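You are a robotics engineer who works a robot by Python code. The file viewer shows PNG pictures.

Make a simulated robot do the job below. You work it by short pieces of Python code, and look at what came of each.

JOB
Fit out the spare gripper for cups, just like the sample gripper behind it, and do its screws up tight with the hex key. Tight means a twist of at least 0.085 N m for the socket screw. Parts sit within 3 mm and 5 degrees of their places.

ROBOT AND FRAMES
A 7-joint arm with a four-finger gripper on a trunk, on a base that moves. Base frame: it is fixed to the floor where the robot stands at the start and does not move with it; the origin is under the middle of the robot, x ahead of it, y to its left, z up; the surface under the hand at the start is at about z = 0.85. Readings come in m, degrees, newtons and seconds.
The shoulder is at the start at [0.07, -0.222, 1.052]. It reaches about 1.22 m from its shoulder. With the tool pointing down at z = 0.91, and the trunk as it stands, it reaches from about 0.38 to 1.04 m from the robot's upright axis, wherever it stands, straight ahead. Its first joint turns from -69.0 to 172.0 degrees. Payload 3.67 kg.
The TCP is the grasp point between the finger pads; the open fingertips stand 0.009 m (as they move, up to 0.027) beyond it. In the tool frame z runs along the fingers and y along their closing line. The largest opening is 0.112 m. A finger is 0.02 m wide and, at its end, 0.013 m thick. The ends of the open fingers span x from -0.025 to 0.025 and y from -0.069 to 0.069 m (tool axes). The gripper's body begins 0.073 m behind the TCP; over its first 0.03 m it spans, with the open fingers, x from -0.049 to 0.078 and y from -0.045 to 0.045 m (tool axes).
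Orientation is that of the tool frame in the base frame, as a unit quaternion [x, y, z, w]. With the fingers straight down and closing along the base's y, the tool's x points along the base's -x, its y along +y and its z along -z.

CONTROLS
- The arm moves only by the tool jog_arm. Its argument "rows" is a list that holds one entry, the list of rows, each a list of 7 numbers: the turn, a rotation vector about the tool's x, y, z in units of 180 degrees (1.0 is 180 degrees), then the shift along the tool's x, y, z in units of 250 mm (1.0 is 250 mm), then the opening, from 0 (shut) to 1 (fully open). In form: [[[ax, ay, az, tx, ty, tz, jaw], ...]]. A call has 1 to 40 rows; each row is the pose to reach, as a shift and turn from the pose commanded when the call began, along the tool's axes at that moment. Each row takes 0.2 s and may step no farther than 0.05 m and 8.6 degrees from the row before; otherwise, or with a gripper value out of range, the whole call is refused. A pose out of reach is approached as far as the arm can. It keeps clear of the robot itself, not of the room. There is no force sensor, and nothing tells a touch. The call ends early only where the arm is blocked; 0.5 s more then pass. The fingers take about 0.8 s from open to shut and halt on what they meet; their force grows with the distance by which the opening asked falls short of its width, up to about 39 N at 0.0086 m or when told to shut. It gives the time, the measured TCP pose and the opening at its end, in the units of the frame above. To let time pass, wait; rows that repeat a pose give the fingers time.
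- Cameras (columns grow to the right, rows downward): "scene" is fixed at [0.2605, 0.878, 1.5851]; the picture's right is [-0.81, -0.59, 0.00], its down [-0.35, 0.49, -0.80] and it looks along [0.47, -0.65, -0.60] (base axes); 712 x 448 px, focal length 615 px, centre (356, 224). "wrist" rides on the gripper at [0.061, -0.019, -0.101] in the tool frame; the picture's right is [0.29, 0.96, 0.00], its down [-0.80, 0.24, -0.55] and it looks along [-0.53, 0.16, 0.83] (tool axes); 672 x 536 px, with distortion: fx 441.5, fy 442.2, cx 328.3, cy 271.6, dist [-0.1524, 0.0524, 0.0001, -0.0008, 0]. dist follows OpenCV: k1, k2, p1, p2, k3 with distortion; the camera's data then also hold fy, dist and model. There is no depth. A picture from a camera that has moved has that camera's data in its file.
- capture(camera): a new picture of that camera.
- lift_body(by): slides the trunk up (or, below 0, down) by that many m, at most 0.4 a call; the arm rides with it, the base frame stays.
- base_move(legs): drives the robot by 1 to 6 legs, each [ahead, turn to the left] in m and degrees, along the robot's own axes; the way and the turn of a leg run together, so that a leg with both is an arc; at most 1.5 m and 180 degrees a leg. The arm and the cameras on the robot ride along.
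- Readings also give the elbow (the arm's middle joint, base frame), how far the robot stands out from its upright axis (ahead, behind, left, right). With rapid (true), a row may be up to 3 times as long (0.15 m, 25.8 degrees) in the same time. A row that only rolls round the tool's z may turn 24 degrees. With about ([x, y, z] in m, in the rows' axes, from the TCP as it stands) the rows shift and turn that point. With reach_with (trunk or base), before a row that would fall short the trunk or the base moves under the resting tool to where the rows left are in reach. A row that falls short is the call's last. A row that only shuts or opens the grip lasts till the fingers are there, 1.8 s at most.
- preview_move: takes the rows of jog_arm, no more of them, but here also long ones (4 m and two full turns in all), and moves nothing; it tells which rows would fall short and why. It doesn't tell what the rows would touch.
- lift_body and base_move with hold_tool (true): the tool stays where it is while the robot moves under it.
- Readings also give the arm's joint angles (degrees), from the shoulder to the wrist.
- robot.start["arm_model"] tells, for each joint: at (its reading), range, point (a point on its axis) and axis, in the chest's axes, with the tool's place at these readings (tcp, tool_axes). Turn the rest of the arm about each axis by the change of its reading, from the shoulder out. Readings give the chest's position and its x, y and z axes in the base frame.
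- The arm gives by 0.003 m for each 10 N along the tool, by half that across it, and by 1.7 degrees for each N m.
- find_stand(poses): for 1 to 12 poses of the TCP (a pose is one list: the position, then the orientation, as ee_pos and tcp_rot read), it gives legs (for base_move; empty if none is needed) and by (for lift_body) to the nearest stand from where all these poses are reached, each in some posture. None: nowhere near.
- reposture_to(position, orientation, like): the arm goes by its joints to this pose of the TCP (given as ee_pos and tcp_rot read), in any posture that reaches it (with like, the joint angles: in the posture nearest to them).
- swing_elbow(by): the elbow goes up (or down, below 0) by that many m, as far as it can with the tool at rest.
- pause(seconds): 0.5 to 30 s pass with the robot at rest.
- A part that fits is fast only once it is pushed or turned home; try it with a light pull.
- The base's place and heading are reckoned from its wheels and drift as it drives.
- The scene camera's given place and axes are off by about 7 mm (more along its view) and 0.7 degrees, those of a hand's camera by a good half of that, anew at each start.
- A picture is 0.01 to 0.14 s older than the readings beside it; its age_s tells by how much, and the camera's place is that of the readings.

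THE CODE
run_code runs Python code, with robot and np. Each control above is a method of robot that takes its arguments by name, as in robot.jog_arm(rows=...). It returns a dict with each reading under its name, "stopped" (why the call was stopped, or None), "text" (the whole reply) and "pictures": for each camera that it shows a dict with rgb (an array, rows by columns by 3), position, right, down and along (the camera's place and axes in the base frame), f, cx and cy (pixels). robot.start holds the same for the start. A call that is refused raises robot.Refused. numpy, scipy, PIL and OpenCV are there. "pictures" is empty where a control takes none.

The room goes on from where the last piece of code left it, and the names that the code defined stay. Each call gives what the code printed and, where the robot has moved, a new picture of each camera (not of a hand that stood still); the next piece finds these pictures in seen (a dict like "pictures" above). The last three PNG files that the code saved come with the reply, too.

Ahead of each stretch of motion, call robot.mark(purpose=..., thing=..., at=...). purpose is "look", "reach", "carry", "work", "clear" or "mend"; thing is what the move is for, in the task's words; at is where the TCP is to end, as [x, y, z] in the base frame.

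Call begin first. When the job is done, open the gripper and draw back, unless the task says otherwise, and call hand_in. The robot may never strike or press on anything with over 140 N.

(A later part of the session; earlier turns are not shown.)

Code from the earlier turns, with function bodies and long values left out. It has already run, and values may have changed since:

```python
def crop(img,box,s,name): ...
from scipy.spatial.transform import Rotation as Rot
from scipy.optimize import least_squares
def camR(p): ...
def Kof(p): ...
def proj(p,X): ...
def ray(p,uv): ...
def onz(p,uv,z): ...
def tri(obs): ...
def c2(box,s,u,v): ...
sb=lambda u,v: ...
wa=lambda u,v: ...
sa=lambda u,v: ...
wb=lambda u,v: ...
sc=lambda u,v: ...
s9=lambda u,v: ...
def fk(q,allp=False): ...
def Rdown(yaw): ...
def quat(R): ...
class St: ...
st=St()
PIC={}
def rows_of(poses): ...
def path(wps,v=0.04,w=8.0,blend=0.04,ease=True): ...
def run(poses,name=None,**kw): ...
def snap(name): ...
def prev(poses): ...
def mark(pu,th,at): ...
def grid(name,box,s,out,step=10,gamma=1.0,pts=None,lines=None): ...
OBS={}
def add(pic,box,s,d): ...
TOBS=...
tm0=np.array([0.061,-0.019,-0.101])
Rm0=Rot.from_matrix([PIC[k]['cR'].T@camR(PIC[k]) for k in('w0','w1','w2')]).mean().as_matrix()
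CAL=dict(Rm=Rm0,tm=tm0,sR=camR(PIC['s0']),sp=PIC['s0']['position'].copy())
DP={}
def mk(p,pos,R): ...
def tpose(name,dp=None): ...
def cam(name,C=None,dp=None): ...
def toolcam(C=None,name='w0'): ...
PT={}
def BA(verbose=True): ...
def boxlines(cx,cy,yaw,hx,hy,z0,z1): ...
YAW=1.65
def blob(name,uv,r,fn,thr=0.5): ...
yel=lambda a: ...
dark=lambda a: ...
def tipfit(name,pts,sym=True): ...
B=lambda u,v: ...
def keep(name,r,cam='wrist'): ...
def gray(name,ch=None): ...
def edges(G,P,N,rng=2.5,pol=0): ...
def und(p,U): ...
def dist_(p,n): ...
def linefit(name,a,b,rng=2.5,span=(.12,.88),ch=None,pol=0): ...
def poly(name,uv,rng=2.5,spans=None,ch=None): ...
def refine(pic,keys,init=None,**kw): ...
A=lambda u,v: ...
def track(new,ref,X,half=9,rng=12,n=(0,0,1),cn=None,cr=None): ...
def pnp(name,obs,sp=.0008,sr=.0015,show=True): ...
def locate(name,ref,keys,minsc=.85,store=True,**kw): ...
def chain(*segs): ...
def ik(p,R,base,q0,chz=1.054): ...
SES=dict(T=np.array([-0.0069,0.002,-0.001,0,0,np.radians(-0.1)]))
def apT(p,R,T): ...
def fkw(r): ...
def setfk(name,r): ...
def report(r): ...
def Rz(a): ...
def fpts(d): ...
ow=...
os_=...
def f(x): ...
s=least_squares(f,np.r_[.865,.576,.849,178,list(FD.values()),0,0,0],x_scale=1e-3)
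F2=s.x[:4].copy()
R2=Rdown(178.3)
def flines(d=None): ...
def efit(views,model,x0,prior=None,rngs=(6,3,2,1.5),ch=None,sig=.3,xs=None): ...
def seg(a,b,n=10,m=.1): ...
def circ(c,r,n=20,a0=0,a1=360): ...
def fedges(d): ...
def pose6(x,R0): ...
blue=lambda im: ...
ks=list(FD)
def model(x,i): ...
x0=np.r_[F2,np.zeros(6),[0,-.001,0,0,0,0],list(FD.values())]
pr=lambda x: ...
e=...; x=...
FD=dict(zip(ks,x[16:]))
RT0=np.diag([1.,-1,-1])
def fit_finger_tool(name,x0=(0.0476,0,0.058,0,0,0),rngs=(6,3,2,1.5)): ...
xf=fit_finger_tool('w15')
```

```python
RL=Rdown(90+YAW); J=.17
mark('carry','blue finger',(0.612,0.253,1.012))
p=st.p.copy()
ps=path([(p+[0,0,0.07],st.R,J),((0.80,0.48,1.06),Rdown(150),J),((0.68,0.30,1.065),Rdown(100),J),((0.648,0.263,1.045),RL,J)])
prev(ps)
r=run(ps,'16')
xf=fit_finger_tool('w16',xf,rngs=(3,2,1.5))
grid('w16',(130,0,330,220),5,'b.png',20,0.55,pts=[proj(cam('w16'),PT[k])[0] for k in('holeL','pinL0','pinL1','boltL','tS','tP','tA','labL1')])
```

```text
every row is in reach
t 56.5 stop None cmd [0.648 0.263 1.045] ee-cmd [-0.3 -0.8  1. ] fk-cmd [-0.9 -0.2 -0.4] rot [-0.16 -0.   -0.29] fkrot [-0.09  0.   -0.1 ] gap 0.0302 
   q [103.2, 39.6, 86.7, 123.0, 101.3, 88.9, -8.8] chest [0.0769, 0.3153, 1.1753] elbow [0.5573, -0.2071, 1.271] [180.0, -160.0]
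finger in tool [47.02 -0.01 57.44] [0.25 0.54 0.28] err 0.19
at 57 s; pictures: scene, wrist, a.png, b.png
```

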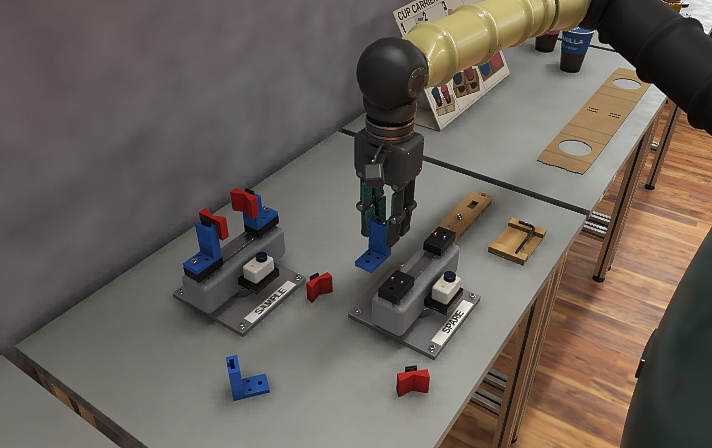

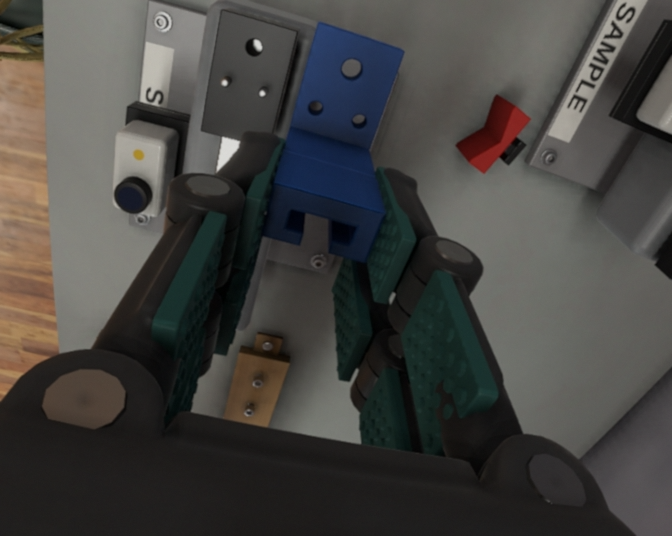

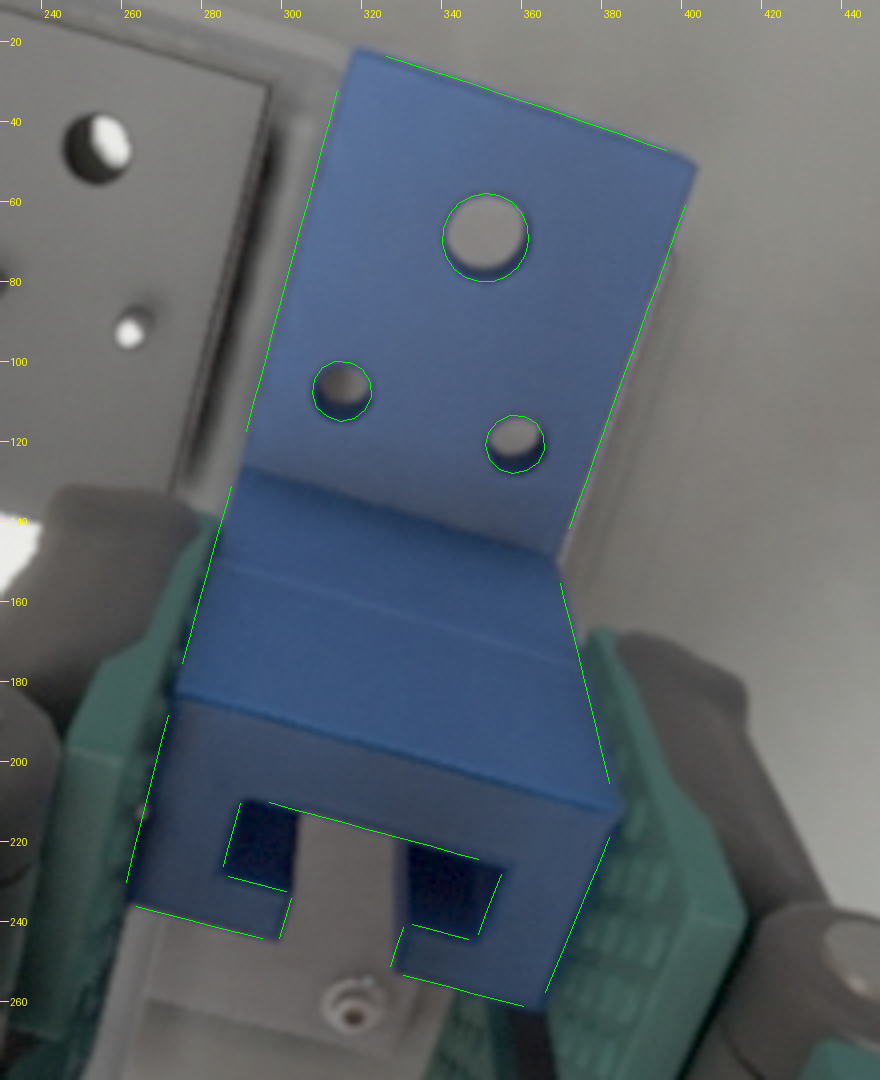

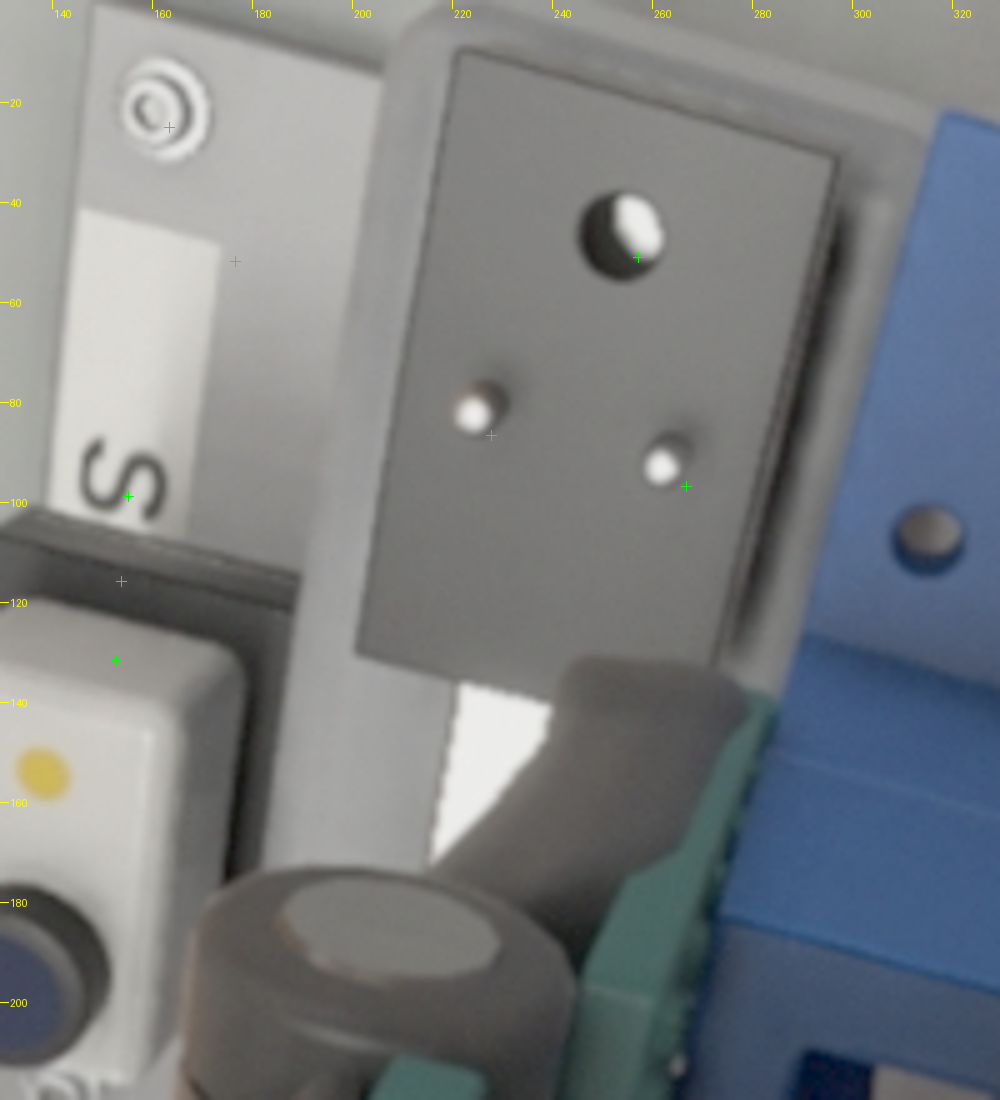

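```python
def circfit(name,X,r,ch=None,rngs=(5,2.5,1.5),a0=0,a1=360):
    c=cam(name); m=lambda x,i:[circ((x[0],x[1],X[2]),x[2],24,a0,a1)]
    x,e=efit([(c,name)],m,[X[0],X[1],r],lambda x:np.array([(x[2]-r)/.0005]),rngs=rngs,ch=ch); return proj(c,[x[0],x[1],X[2]])[0],x[2],e
add('w16',(130,0),5,dict(holeL=(620,236),pinL0=(473,415),pinL1=(661,467),boltL=(151,111),labL1=(222,245),carLo0=(456,46),carLo1=(838,158),carLi0=(356,654)))
u,rr,e=circfit('w16',onz(cam('w16'),OBS['holeL']['w16'],.956),.0035,rngs=(1.5,)); print(u,OBS['holeL']['w16'],rr,e)
o,sc_=track('w16','w6',PT['tS'],half=7); OBS['tS']['w16']=o; print(sc_)
OBS['led2']={'w16':blob('w16',(138,154),9,yel),'s11':blob('s11',(442,286),4,yel),'w8':np.array([337.7971,296.2053]),'w10':np.array([337.7694,296.2988])}
grid('w16',(210,325,300,430),9,'a.png',20,0.7,pts=[proj(cam('w16'),PT[k])[0] for k in('nailL','scrL','scrR','tabL0','tabL1','stripL0','stripL1')])
grid('w16',(445,80,600,190),7,'b.png',20,0.7,pts=[proj(cam('w16'),PT[k])[0] for k in('SboltR','SlabR0','SlabR1')])
```

```text
[253.2759  47.1097] [253.6  46.8] 0.0033993479921745084 0.0954381970391878
0.9910614490509033
at 57 s; pictures: a.png, b.png
```

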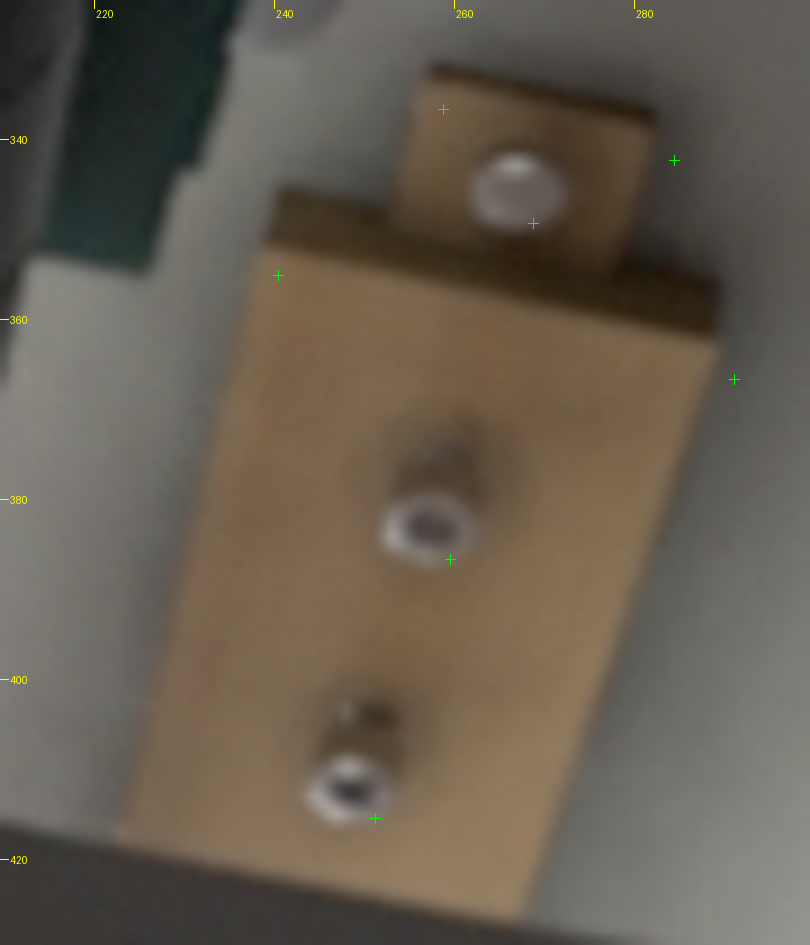

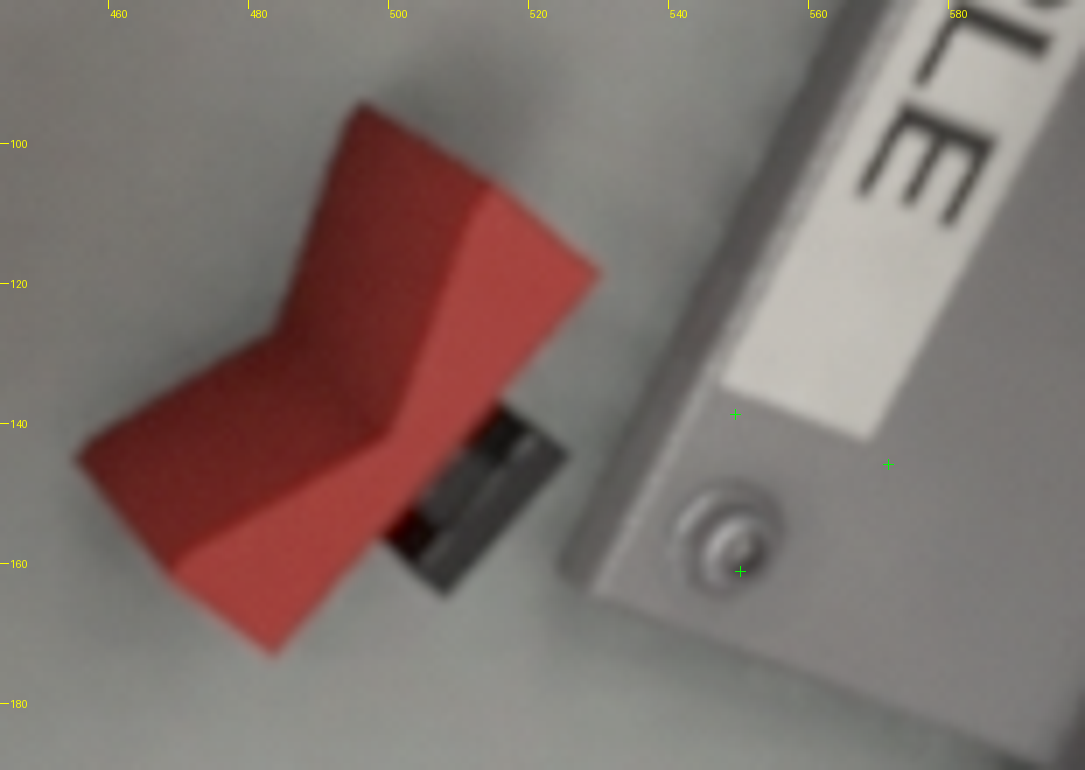

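```python
add('w16',(210,325),9,dict(nailL=(518,193),scrL=(430,528),scrR=(350,791),tabL0=(425,78),tabL1=(657,125),stripL0=(261,245),stripL1=(718,346)))
add('w16',(445,80),7,dict(SlabR0=(720,383),SlabR1=(871,441),SboltR=(738,552)))
from scipy.sparse import lil_matrix
def BA(verbose=False,sp=.0006,sr=.003,skip=('w9','w10')):
    O={k:{p:u for p,u in o.items() if p not in skip} for k,o in OBS.items()}
    names=[k for k,o in O.items() if len(o)>=2]; wp=sorted({p for k in names for p in O[k] if p[0]=='w'},key=lambda s:int(s[1:]))
    X0=np.array([PT[k] if k in PT else tri([(cam(p),uv) for p,uv in O[k].items()])[0] for k in names])
    s0R=camR(PIC['s0']);s0p=PIC['s0']['position']; n0=22; nw=6*len(wp)
    def un(x):
        C=dict(tm=tm0+x[:3],Rm=Rot.from_rotvec(x[3:6]).as_matrix()@Rm0,sp=s0p+x[6:9],sR=Rot.from_rotvec(x[9:12]).as_matrix()@s0R)
        return C,x[12:16],x[16:22],x[n0:n0+nw].reshape(-1,6),x[n0+nw:].reshape(-1,3)
    by={}
    for i,k in enumerate(names):
        for p,uv in O[k].items(): by.setdefault(p,[]).append((i,uv))
    def setT(T):
        for p in PIC.values():
            if 'raw' in p: p['cp'],p['cR']=apT(*p['raw'],T)
    def res(x):
        C,g,T,D,X=un(x)
        for p in wp:
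            if 'raw' in PIC[p]: PIC[p]['cp'],PIC[p]['cR']=apT(*PIC[p]['raw'],T)
        out=[x[:3]/.004,x[3:6]/.007,x[6:9]/.007,x[9:12]/.012,g/np.array([.0007,.0007,.0005,.0007]),T/np.array([.02,.02,.001,.002,.002,.02]),(D/np.array([sp]*3+[sr]*3)).ravel()]
        for p,l in by.items():
            c=cam(p,C,D[wp.index(p)] if p in wp else None); out.append(((proj(c,X[[i for i,_ in l]])-np.array([u for _,u in l]))/.4).ravel())
        Tt=np.array([[a*((.025+g[0]) if c=='o' else (.005+g[1])),b*(.056+g[2]),.009+g[3]] for _,(a,b,c) in TOBS])
        out.append(((proj(toolcam(C),Tt)-np.array([u for u,_ in TOBS]))/1.0).ravel())
        return np.concatenate(out)
    x0=np.r_[CAL['tm']-tm0,Rot.from_matrix(CAL['Rm']@Rm0.T).as_rotvec(),CAL['sp']-s0p,Rot.from_matrix(CAL['sR']@s0R.T).as_rotvec(),np.zeros(4),SES['T'],np.concatenate([DP.get(p,np.zeros(6)) for p in wp]),X0.ravel()]
    def jac(x):
        f0=res(x); Jm=np.zeros((len(f0),len(x))); h=1e-7
        for j in range(n0): y=x.copy();y[j]+=h;Jm[:,j]=(res(y)-f0)/h
        rows={};r0=n0+nw
        for p,l in by.items(): rows[p]=r0; r0+=2*len(l)
        for j in range(6):
            y=x.copy();y[n0+j:n0+nw:6]+=h;d=(res(y)-f0)/h
            for i,p in enumerate(wp): c=n0+6*i+j; Jm[c,c]=d[c]; Jm[rows[p]:rows[p]+2*len(by[p]),c]=d[rows[p]:rows[p]+2*len(by[p])]
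        for j in range(3):
            y=x.copy();y[n0+nw+j::3]+=h;d=(res(y)-f0)/h
            for p,l in by.items():
                for m,(i,_) in enumerate(l): rr=rows[p]+2*m; Jm[rr:rr+2,n0+nw+3*i+j]=d[rr:rr+2]
        return Jm
    s=least_squares(res,x0,jac,loss='soft_l1',f_scale=2,x_scale=1e-3,max_nfev=40); C,g,T,D,X=un(s.x); CAL.update(C); SES['T']=T.copy(); setT(T)
    for p,d in zip(wp,D): DP[p]=d
    PT.update(dict(zip(names,X)))
    print('mount',C['tm']*1e3,np.degrees(s.x[3:6]),'scene',s.x[6:9],np.degrees(s.x[9:12]),'T',T[:3]*1e3,np.degrees(T[3:]),'g',g*1e3,'rms',np.sqrt(np.mean(s.fun**2)),'tool res',np.abs(s.fun[-16:]).max().round(1))
    print('; '.join(f"{p} {(d[:3]*1e3).round(1)} {np.degrees(d[3:]).round(2)}" for p,d in zip(wp,D)))
    for k in names:
        rs={p:tuple((proj(cam(p),PT[k])[0]-uv).round(1).tolist()) for p,uv in O[k].items()}
        if verbose is True or (verbose and k in verbose) or max(np.abs(v).max() for v in rs.values())>1.2: print(k,PT[k],rs)
BA(['holeL','holeR','pinL0','pinL1','pinR0','pinR1','led2','scrL','scrR','boltL','f1h','f2h'])
```

```text
mount [  66.0587  -13.5138 -105.4833] [0.1695 0.2199 0.2635] scene [ 0.0017 -0.0064 -0.0152] [-0.5233 -0.0294  0.1666] T [-5.0835  1.4203  0.0612] [-0.0413  0.0103  0.1057] g [-0.0324 -0.1802  0.0126  0.0225] rms 0.5323320964223399 tool res 0.6
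w0 [-0.3  0.2  0.3] [-0.03 -0.09  0.15]; w1 [-0.  -0.2 -0.2] [-0.08  0.08  0.11]; w2 [-0.3 -0.4 -0.3] [-0.02  0.02  0.01]; w3 [-0.1  0.1 -0.1] [-0.09  0.15 -0.1 ]; w4 [ 0.2  0.2 -0.1] [-0.05 -0.04 -0.03]; w6 [-0.7  0.4 -0.5] [-0.04  0.05  0.09]; w7 [0.  0.5 0. ] [ 0.07 -0.    0.01]; w8 [ 0.5 -0.4  1. ] [0.05 0.02 0.04]; w11 [ 0.6 -0.3  0.2] [-0.04 -0.17 -0.11]; w12 [-0.1  0.  -0.2] [ 0.05  0.06 -0.07]; w13 [-0.3  0.1 -0. ] [ 0.02  0.04 -0.01]; w16 [ 0.5 -0.2  0.2] [-0.13 -0.13 -0.14]
boltL [0.5422 0.2851 0.8626] {'w1': (0.1, 0.0), 'w0': (-0.1, 0.8), 's0': (0.2, -0.3), 'w6': (-0.2, -0.6), 'w7': (0.0, 0.1), 'w8': (0.1, -0.0), 'w16': (0.2, -0.2)}
holeR [0.6151 0.1359 0.9564] {'w1': (-0.2, -0.1), 's0': (0.2, -0.0), 'w6': (0.1, 0.1)}
holeL [0.6109 0.3002 0.9561] {'w1': (-0.0, -0.0), 'w0': (0.2, 0.2), 's0': (0.1, 0.2), 'w16': (-0.0, 0.1)}
pinR0 [0.6067 0.1518 0.9614] {'w1': (-0.0, 0.0), 's0': (0.1, 0.1)}
pinR1 [0.6233 0.1522 0.9611] {'w1': (0.0, -0.0), 's0': (-0.0, -0.0)}
pinL0 [0.6032 0.2838 0.9614] {'w1': (-0.1, -0.0), 'w0': (0.3, -0.0), 's0': (-0.0, -0.1), 'w16': (-0.0, 0.1)}
pinL1 [0.6193 0.2843 0.9615] {'w1': (0.1, -0.1), 'w0': (0.1, -0.1), 's0': (0.3, -0.3), 'w16': (0.1, 0.1)}
f1h [0.7103 0.4861 0.8557] {'w0': (0.1, -0.1), 's0': (0.2, 0.1), 'w6': (0.1, 0.0), 'w11': (-0.2, 0.1), 'w12': (0.1, 0.1)}
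f2h [0.8665 0.5764 0.8562] {'w0': (-0.0, -0.1), 's0': (-0.0, -0.1), 'w13': (0.0, -0.0)}
scrR [ 0.6692 -0.0351  0.8693] {'w2': (0.1, -0.1), 's0': (0.3, -0.2), 'w16': (0.2, 0.0)}
scrL [0.6684 0.0095 0.8688] {'w2': (-0.2, -0.1), 's0': (0.1, 0.2), 'w4': (0.1, 0.0), 'w16': (0.2, 0.1)}
led2 [0.5627 0.23   0.9347] {'w16': (-0.1, -0.2), 's11': (-0.0, 0.1), 'w8': (-0.2, 0.1)}
at 57 s; pictures: none, as the robot has not moved
```

```python
xf=fit_finger_tool('w15',xf,rngs=(2,1.5))
YAW=1.6
def finger_target(side,xf):
    pm=(PT['pin%s0'%side]+PT['pin%s1'%side])/2; Rw=Rz((90 if side=='L' else 270)+YAW)
    o=np.r_[pm[:2],0.9562]-Rw@np.array([-0.016,0,0]); o=(o+np.r_[PT['hole'+side][:2],0.9562])/2
    Rt=Rw@pose6(xf*[1,1,1,0,0,1],RT0).T
    return o,Rw,o-Rt@xf[:3],Rt
o,Rw,tgt,Rt=finger_target('L',xf); print(o,tgt)
err=tpose('w16')[0]-st.p; print(err)
r=run(path([(tgt+[0.004,0.001,0.022],Rt,J),(tgt+[0,0,0.009],Rt,J)],v=0.02,blend=.01),'17')
PT['SE']=onz(cam('w16'),(577,103),0.8595)
t,R=locate('w17','w16',['boltL','labL1','tS','led2','SlabR1','SboltR','SE','nailL','stripL1'],half=7,store=False)
def ferr(name,xf,o,Rw):
    t,R=tpose(name); pm=np.array([-0.016,0,0]); Rf=R@pose6(xf,RT0)
    e=t+R@xf[:3]+Rf@pm-(o+Rw@pm); print('foot - seat mm',(e*1e3).round(2),'deg',np.degrees(Rot.from_matrix(Rf@Rw.T).as_rotvec()).round(2)); return e
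e=ferr('w17',xf,o,Rw)
grid('w17',(270,10,420,160),7,'b.png',20,0.6,lines=[proj(cam('w17'),circ(PT[k],rr)) for k,rr in(('holeL',.0034),('pinL0',.0014),('pinL1',.0014))])
```

```text
finger in tool [47.18  0.06 56.33] [ 0.17 -0.06  0.37] err 0.13
[0.6109 0.3001 0.9562] [0.6124 0.253  1.0125]
[ 0.0013 -0.0009  0.0009]
t 57.7 stop None cmd [0.6124 0.253  1.0215] ee-cmd [ 1.2 -0.9 -0.3] fk-cmd [ 0.8  1.3 -0.3] rot [-0.12 -0.07  0.24] fkrot [-0.16 -0.12  0.28] gap 0.0302 
   q [102.0, 41.4, 85.9, 128.3, 99.3, 87.6, -5.9] chest [0.0761, 0.3161, 1.1743] elbow [0.552, -0.2235, 1.2581] [180.0, -160.0]
skip led2 0.54
pnp w17 [ 0.69 -0.49  0.08] [-0.08 -0.   -0.02] res [ 0.1 -0.1 -0.1 -0.2 -0.1 -0.1  0.1  0.3 -0.4 -0.2 -0.   0.2  0.1  0.2  1.9  0.1]
foot - seat mm [1.44 0.57 8.66] deg [-0.3   0.05  0.26]
at 58 s; pictures: scene, wrist, a.png, b.png
```

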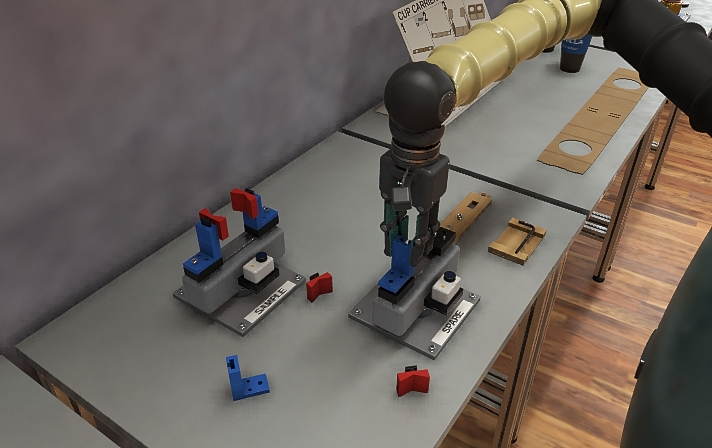

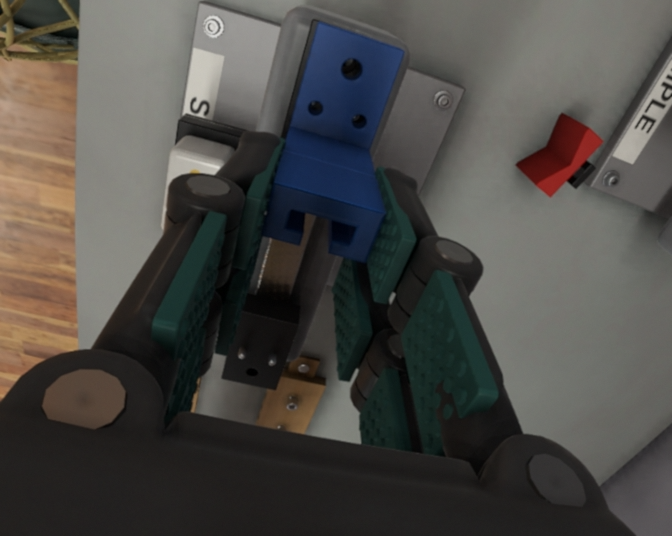

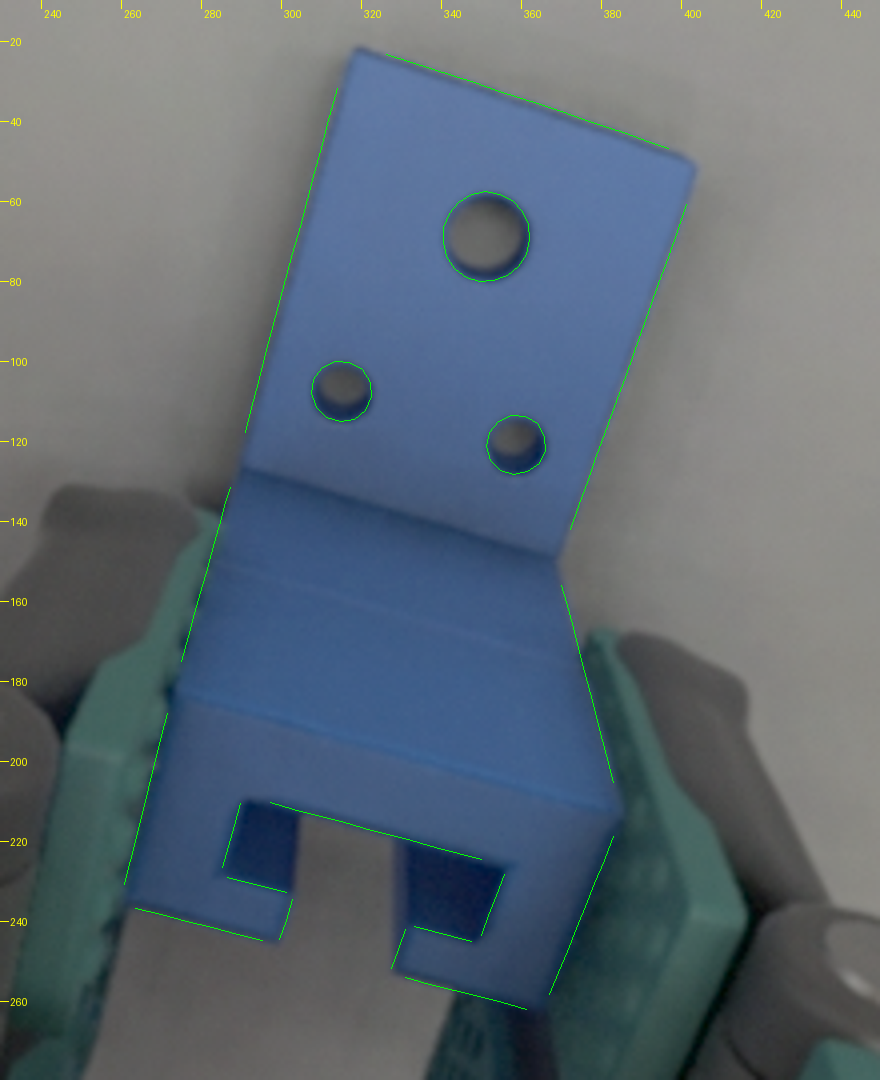

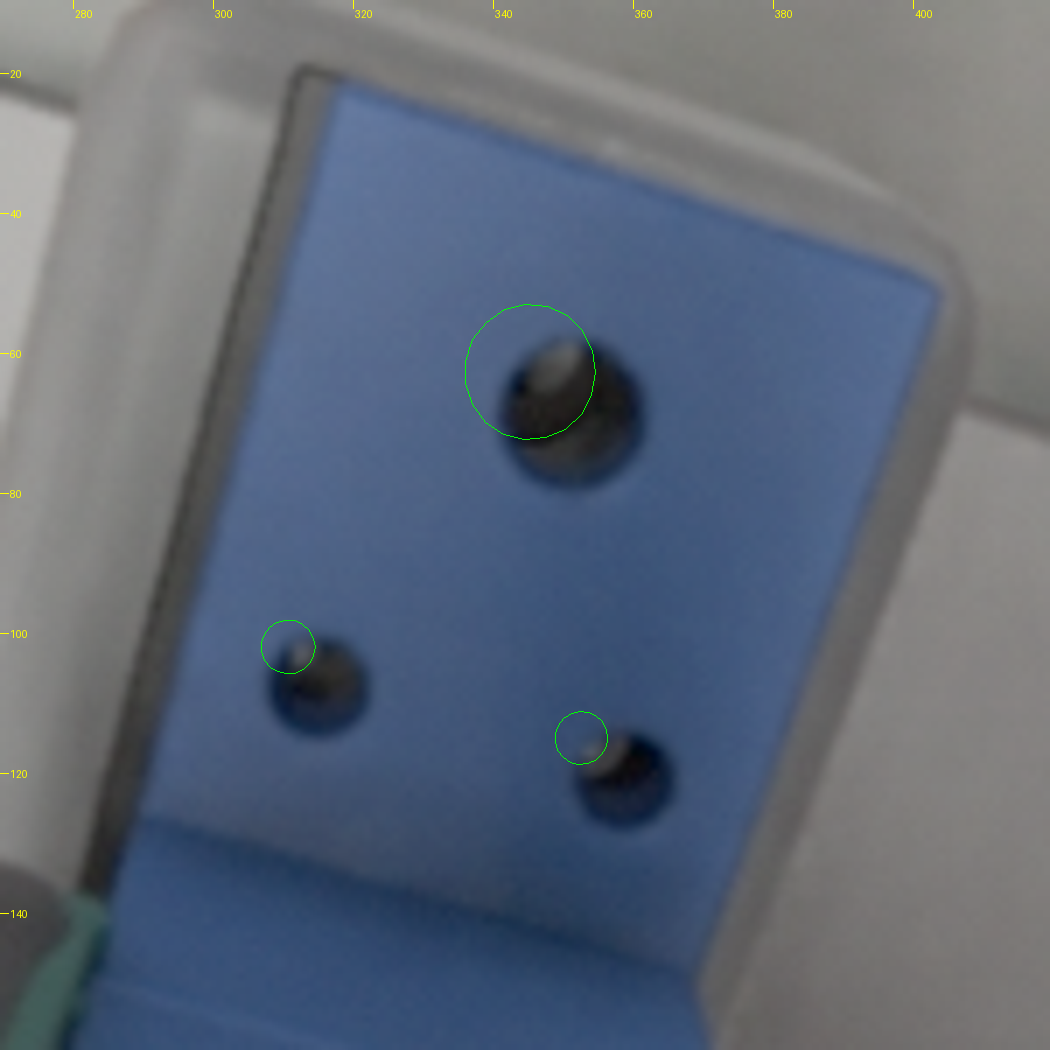

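```python
def nudge(d,name=None,v=0.005,j=None,R=None):
    return run(path([(st.p+np.array(d)*1e-3,st.R if R is None else R,st.j if j is None else j)],v=v,ease=False),name)
LK=['boltL','labL1','tS','SlabR1','SboltR','SE','nailL','holeR']
r=nudge([-1.4,-0.55,-2.2],'18')
t,R=locate('w18','w17',LK,half=7,store=False); e=ferr('w18',xf,o,Rw)
grid('w18',(270,10,420,160),7,'b.png',20,0.6,lines=[proj(cam('w18'),circ(PT[k],rr)) for k,rr in(('holeL',.0034),('pinL0',.0014),('pinL1',.0014))])
```

```text
t 58.4 stop None cmd [0.611  0.2524 1.0193] ee-cmd [1.5 0.9 1.2] fk-cmd [0.4 0.9 0.9] rot [ 0.04 -0.07  0.24] fkrot [-0.05 -0.16  0.26] gap 0.0302 
   q [102.0, 41.6, 85.8, 128.6, 99.2, 87.4, -5.8] chest [0.076, 0.3161, 1.1743] elbow [0.551, -0.2246, 1.2548] [180.0, -160.0]
pnp w18 [ 0.85 -0.53 -0.35] [-0.07  0.03  0.02] res [ 0.  -0.1  0.   0.1 -0.   0.  -0.1  0.   0.   0.  -0.1 -0.1  0.   0.1  0.1  0. ]
foot - seat mm [-0.18 -0.33  7.3 ] deg [-0.18  0.04  0.28]
at 58 s; pictures: scene, wrist, b.png
```

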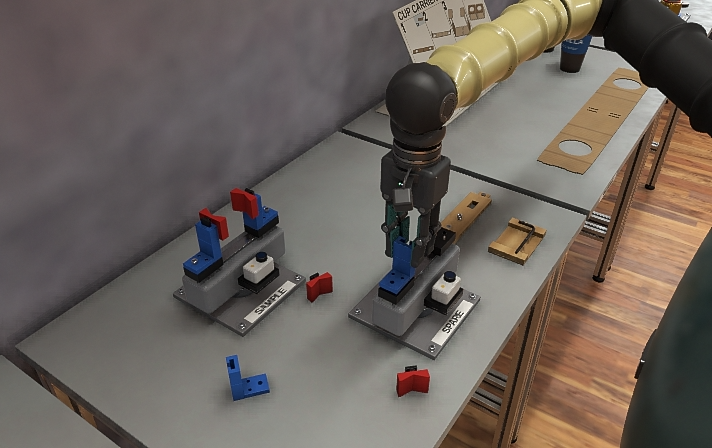

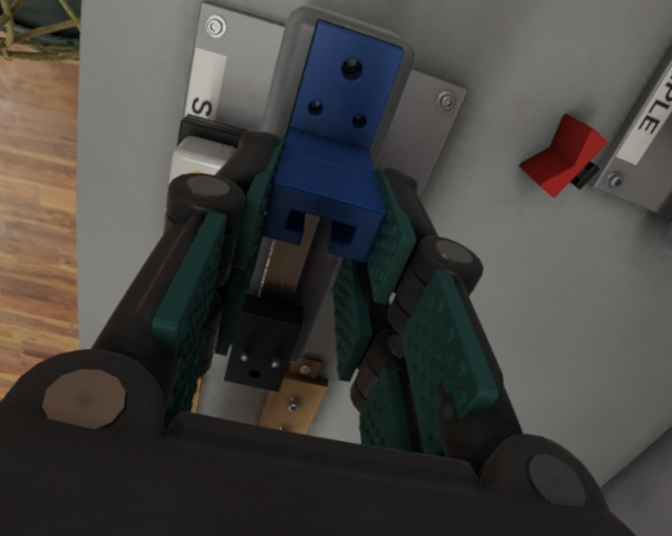

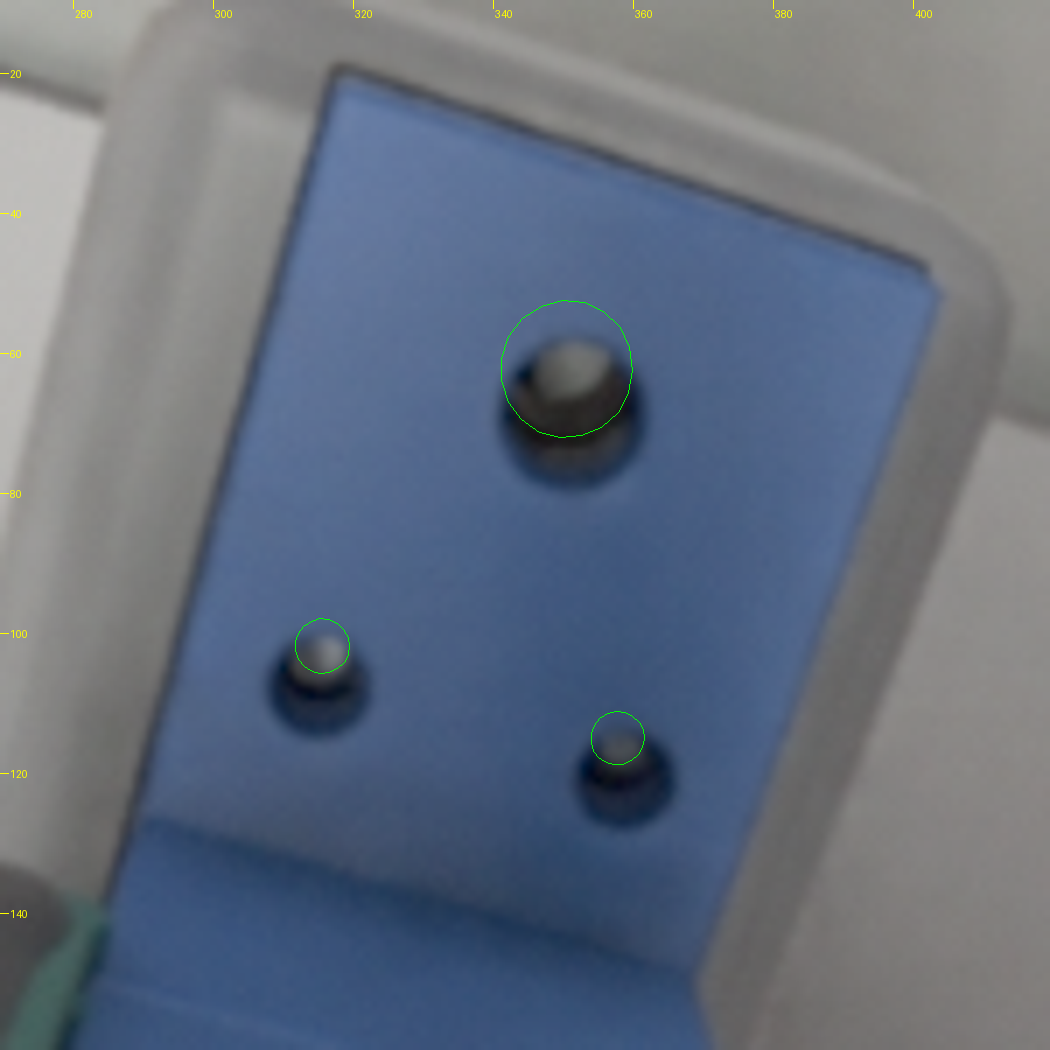

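```python
r=nudge([0.4,0.3,-8.5],'19',v=0.003)
t,R=locate('w19','w18',LK,half=7,store=False); xf2=fit_finger_tool('w19',xf,rngs=(2,1.5)); e=ferr('w19',xf,o,Rw)
grid('w19',(270,10,420,160),7,'b.png',20,0.6,lines=[proj(cam('w19'),circ(PT[k],rr)) for k,rr in(('holeL',.0034),('pinL0',.0014),('pinL1',.0014))])
```

```text
t 59.2 stop None cmd [0.6114 0.2527 1.0108] ee-cmd [ 1.8 -1.1  4.6] fk-cmd [ 2.  -0.6  5.2] rot [ 0.29 -0.15  0.24] fkrot [ 0.24 -0.13  0.24] gap 0.0302 
   q [101.6, 41.7, 85.5, 128.5, 98.7, 86.9, -6.0] chest [0.0763, 0.3149, 1.1751] elbow [0.5505, -0.2255, 1.2545] [180.0, -160.0]
pnp w19 [-0.58  0.18 -1.09] [-0.01  0.05  0.04] res [-0.  -0.   0.  -0.  -0.   0.   0.2 -0.2 -0.3  0.2 -0.  -0.   0.1  0.1  0.  -0.1]
finger in tool [47.17  0.1  56.62] [0.16 0.09 0.32] err 0.14
foot - seat mm [ 0.39 -0.44  2.52] deg [0.16 0.09 0.28]
at 59 s; pictures: scene, wrist, a.png, b.png
```

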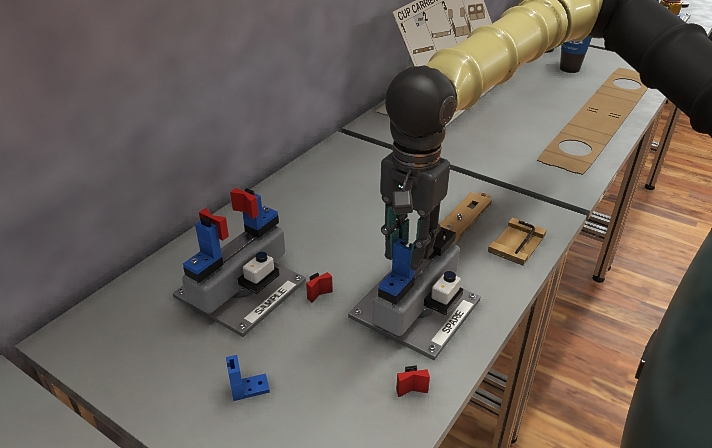

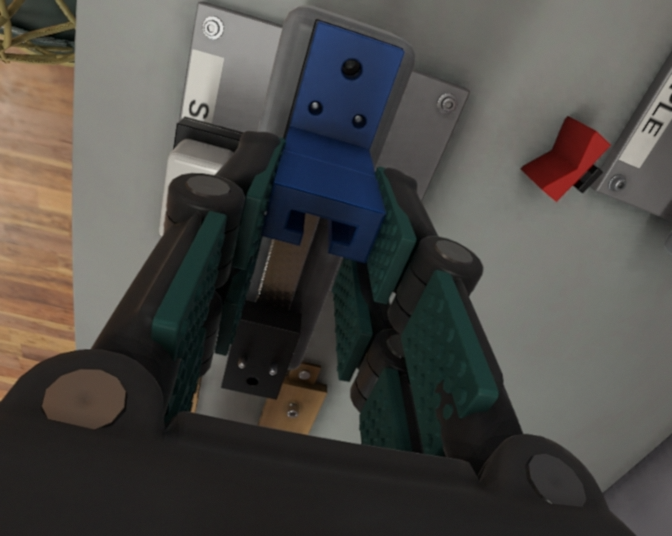

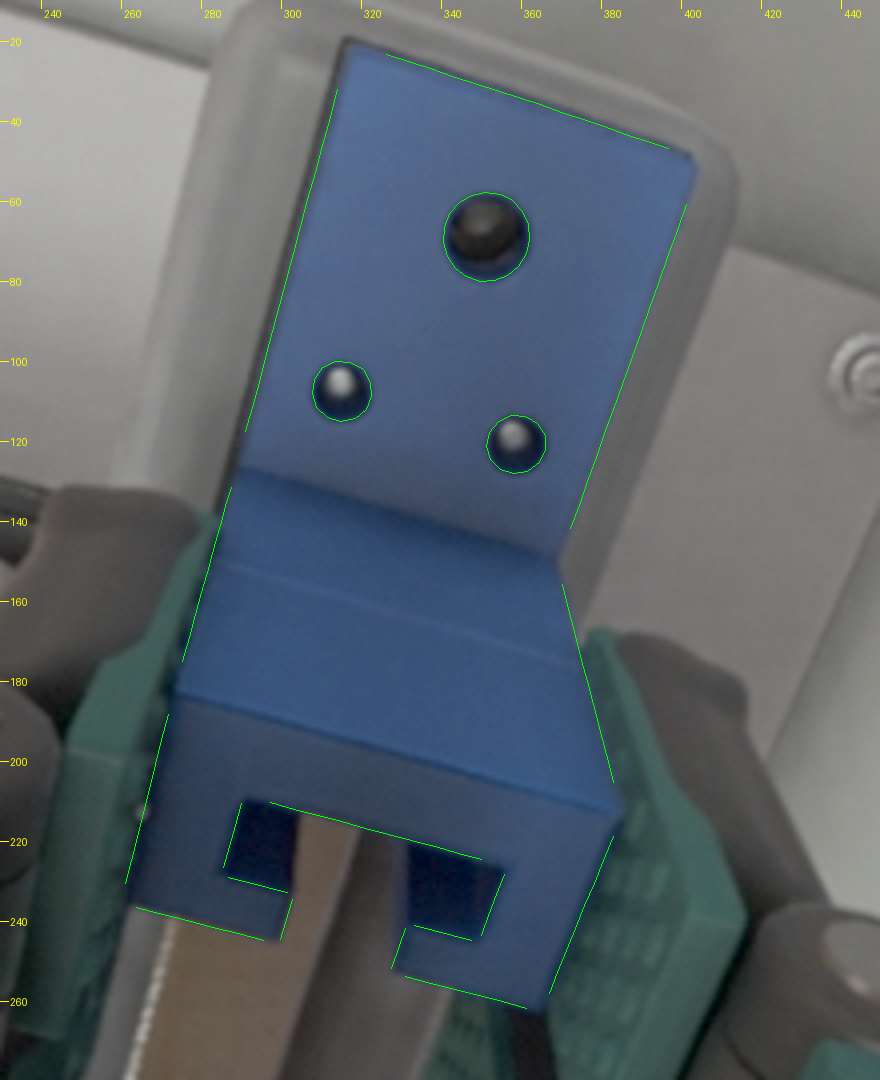

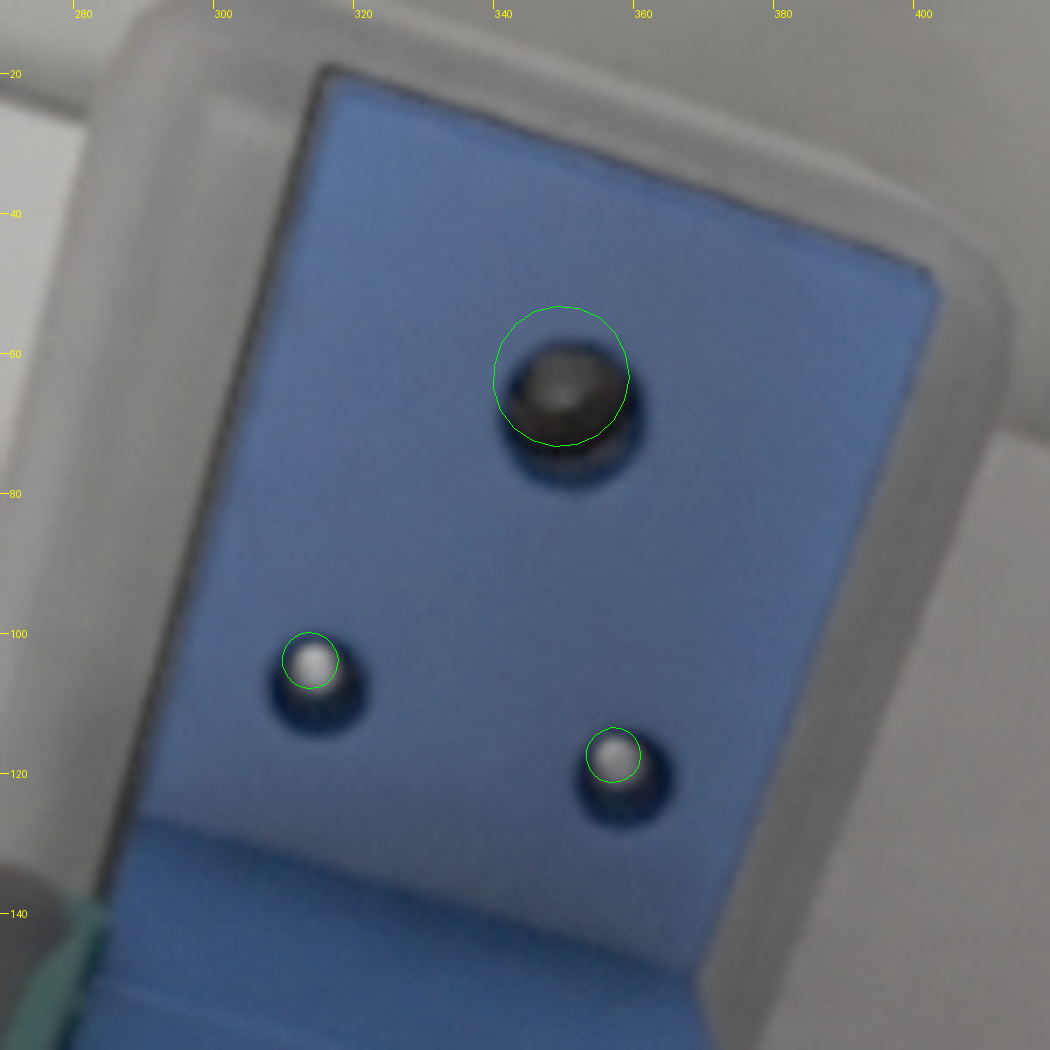

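```python
P=fpts(FD)
def fall(o,Rw,c): return [proj(c,o+l@Rw.T) for l in [seg(P[a],P[b],2,0) for a,b in[('E+','E-'),('Eb+','Eb-'),('E+','B+'),('E-','B-'),('Eb+','Fb+'),('Eb-','Fb-'),('E+','Eb+'),('E-','Eb-')]]]
grid('s19',(368,255,428,315),16,'a.png',10,0.7,lines=fall(o,Rw,cam('s19')),pts=[proj(cam('s19'),o+Rw@P[k])[0] for k in('h','p+','p-')])
grid('s19',(368,255,428,315),16,'b.png',10,0.7)
grid('s19',(172,232,232,292),16,'c.png',10,0.7)
```

```text
at 59 s; pictures: a.png, b.png, c.png
```

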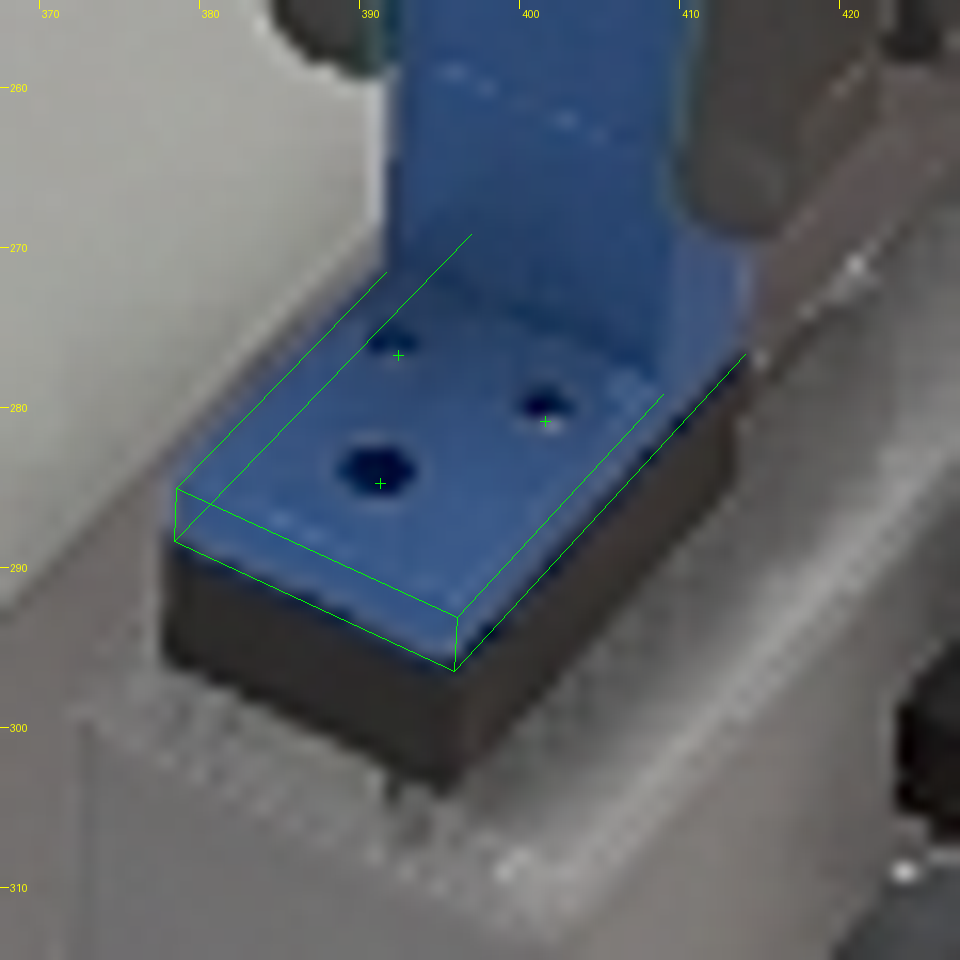

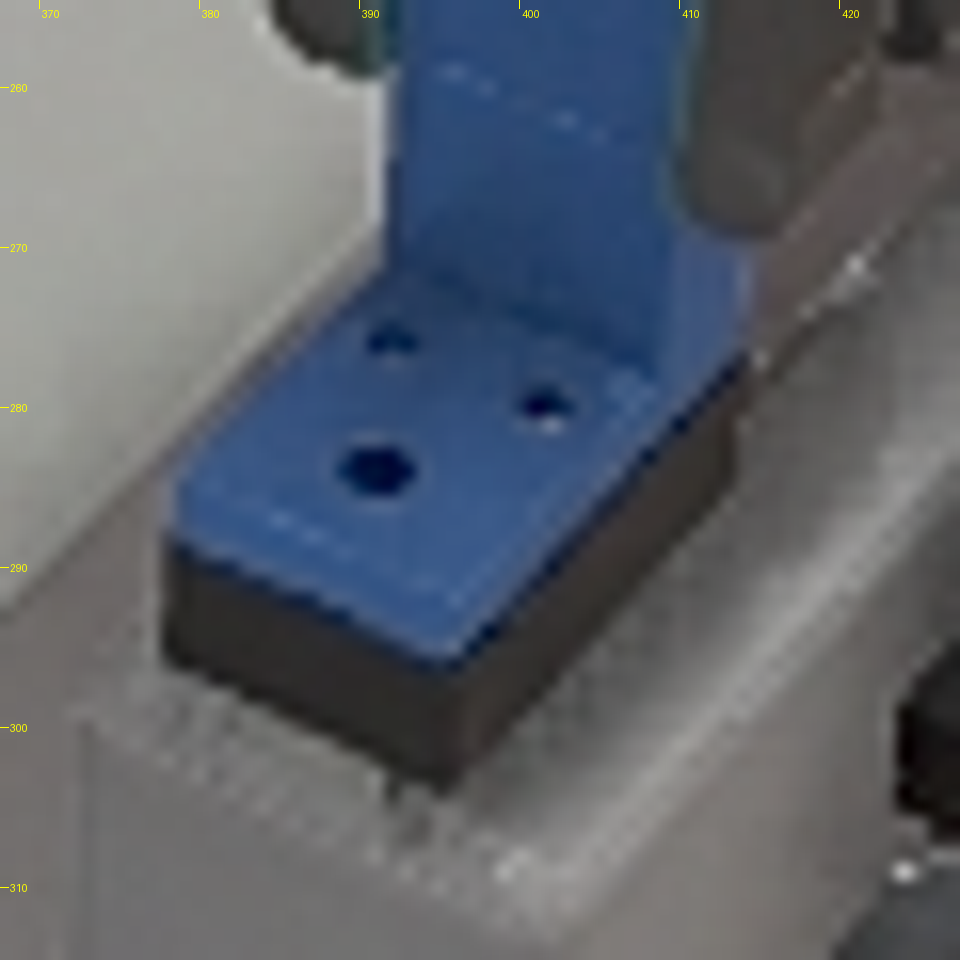

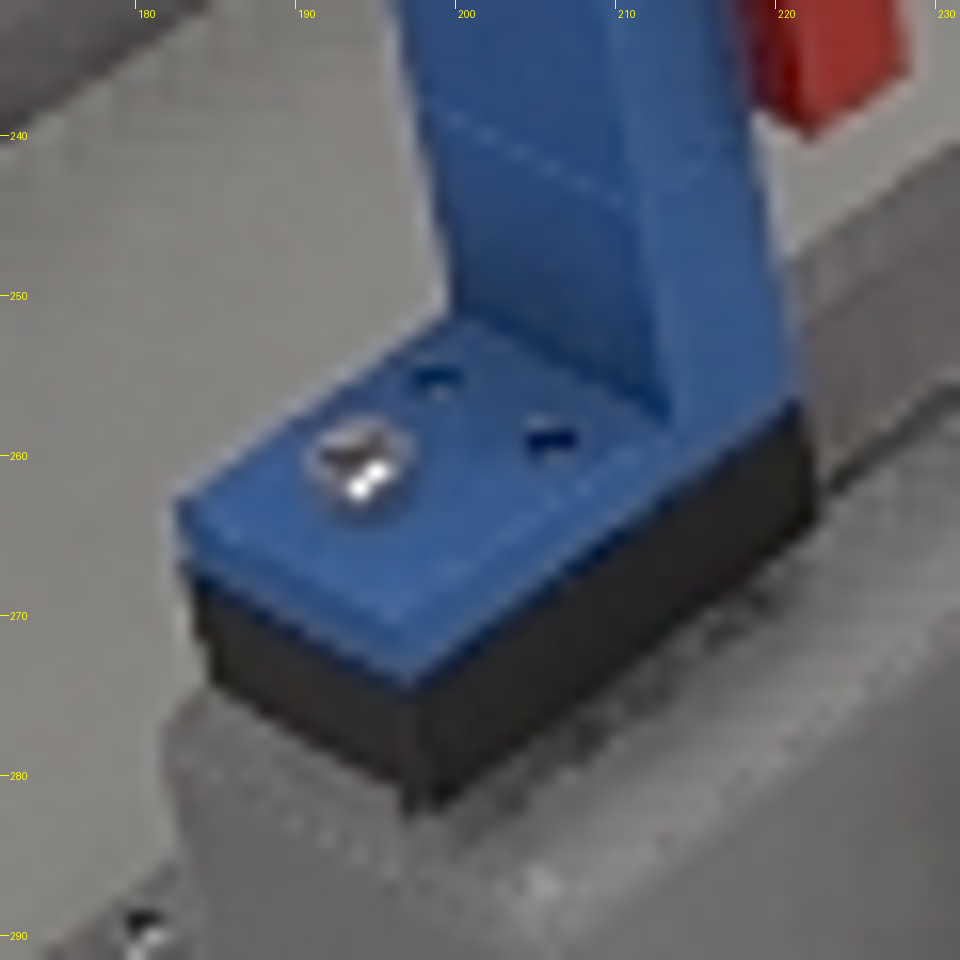

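```python
mark('work','blue finger',st.p+[0,0,-0.004])
r=nudge([-0.5,0.5,-4],'20',v=0.002)
t,R=locate('w20','w18',LK,half=7,store=False); xf2=fit_finger_tool('w20',xf,rngs=(2,1.5)); e=ferr('w20',xf,o,Rw)
grid('s20',(368,255,428,315),16,'b.png',10,0.7,lines=fall(o,Rw,cam('s19')),pts=[proj(cam('s19'),o+Rw@P[k])[0] for k in('h','p+','p-')])
```

```text
t 59.9 stop None cmd [0.6109 0.2532 1.0068] ee-cmd [ 2.1 -1.6  8.6] fk-cmd [ 1.5 -1.2  8.2] rot [ 0.29 -0.15  0.24] fkrot [ 0.26 -0.07  0.22] gap 0.0302 
   q [101.6, 41.7, 85.4, 128.6, 98.7, 86.8, -5.9] chest [0.0762, 0.3147, 1.175] elbow [0.5505, -0.2255, 1.2545] [180.0, -160.0]
pnp w20 [ 0.47  0.32 -0.12] [ 0.02 -0.04  0.  ] res [ 0.   0.1  0.1 -0.1 -0.1  0.1  0.2 -0.1 -0.2  0.2  0.  -0.   0.1 -0.  -0.  -0. ]
finger in tool [47.45 -0.03 55.75] [ 0.23 -0.13  0.45] err 0.19
foot - seat mm [ 0.44 -0.35  2.58] deg [0.22 0.06 0.22]
at 60 s; pictures: scene, wrist, a.png, b.png
```

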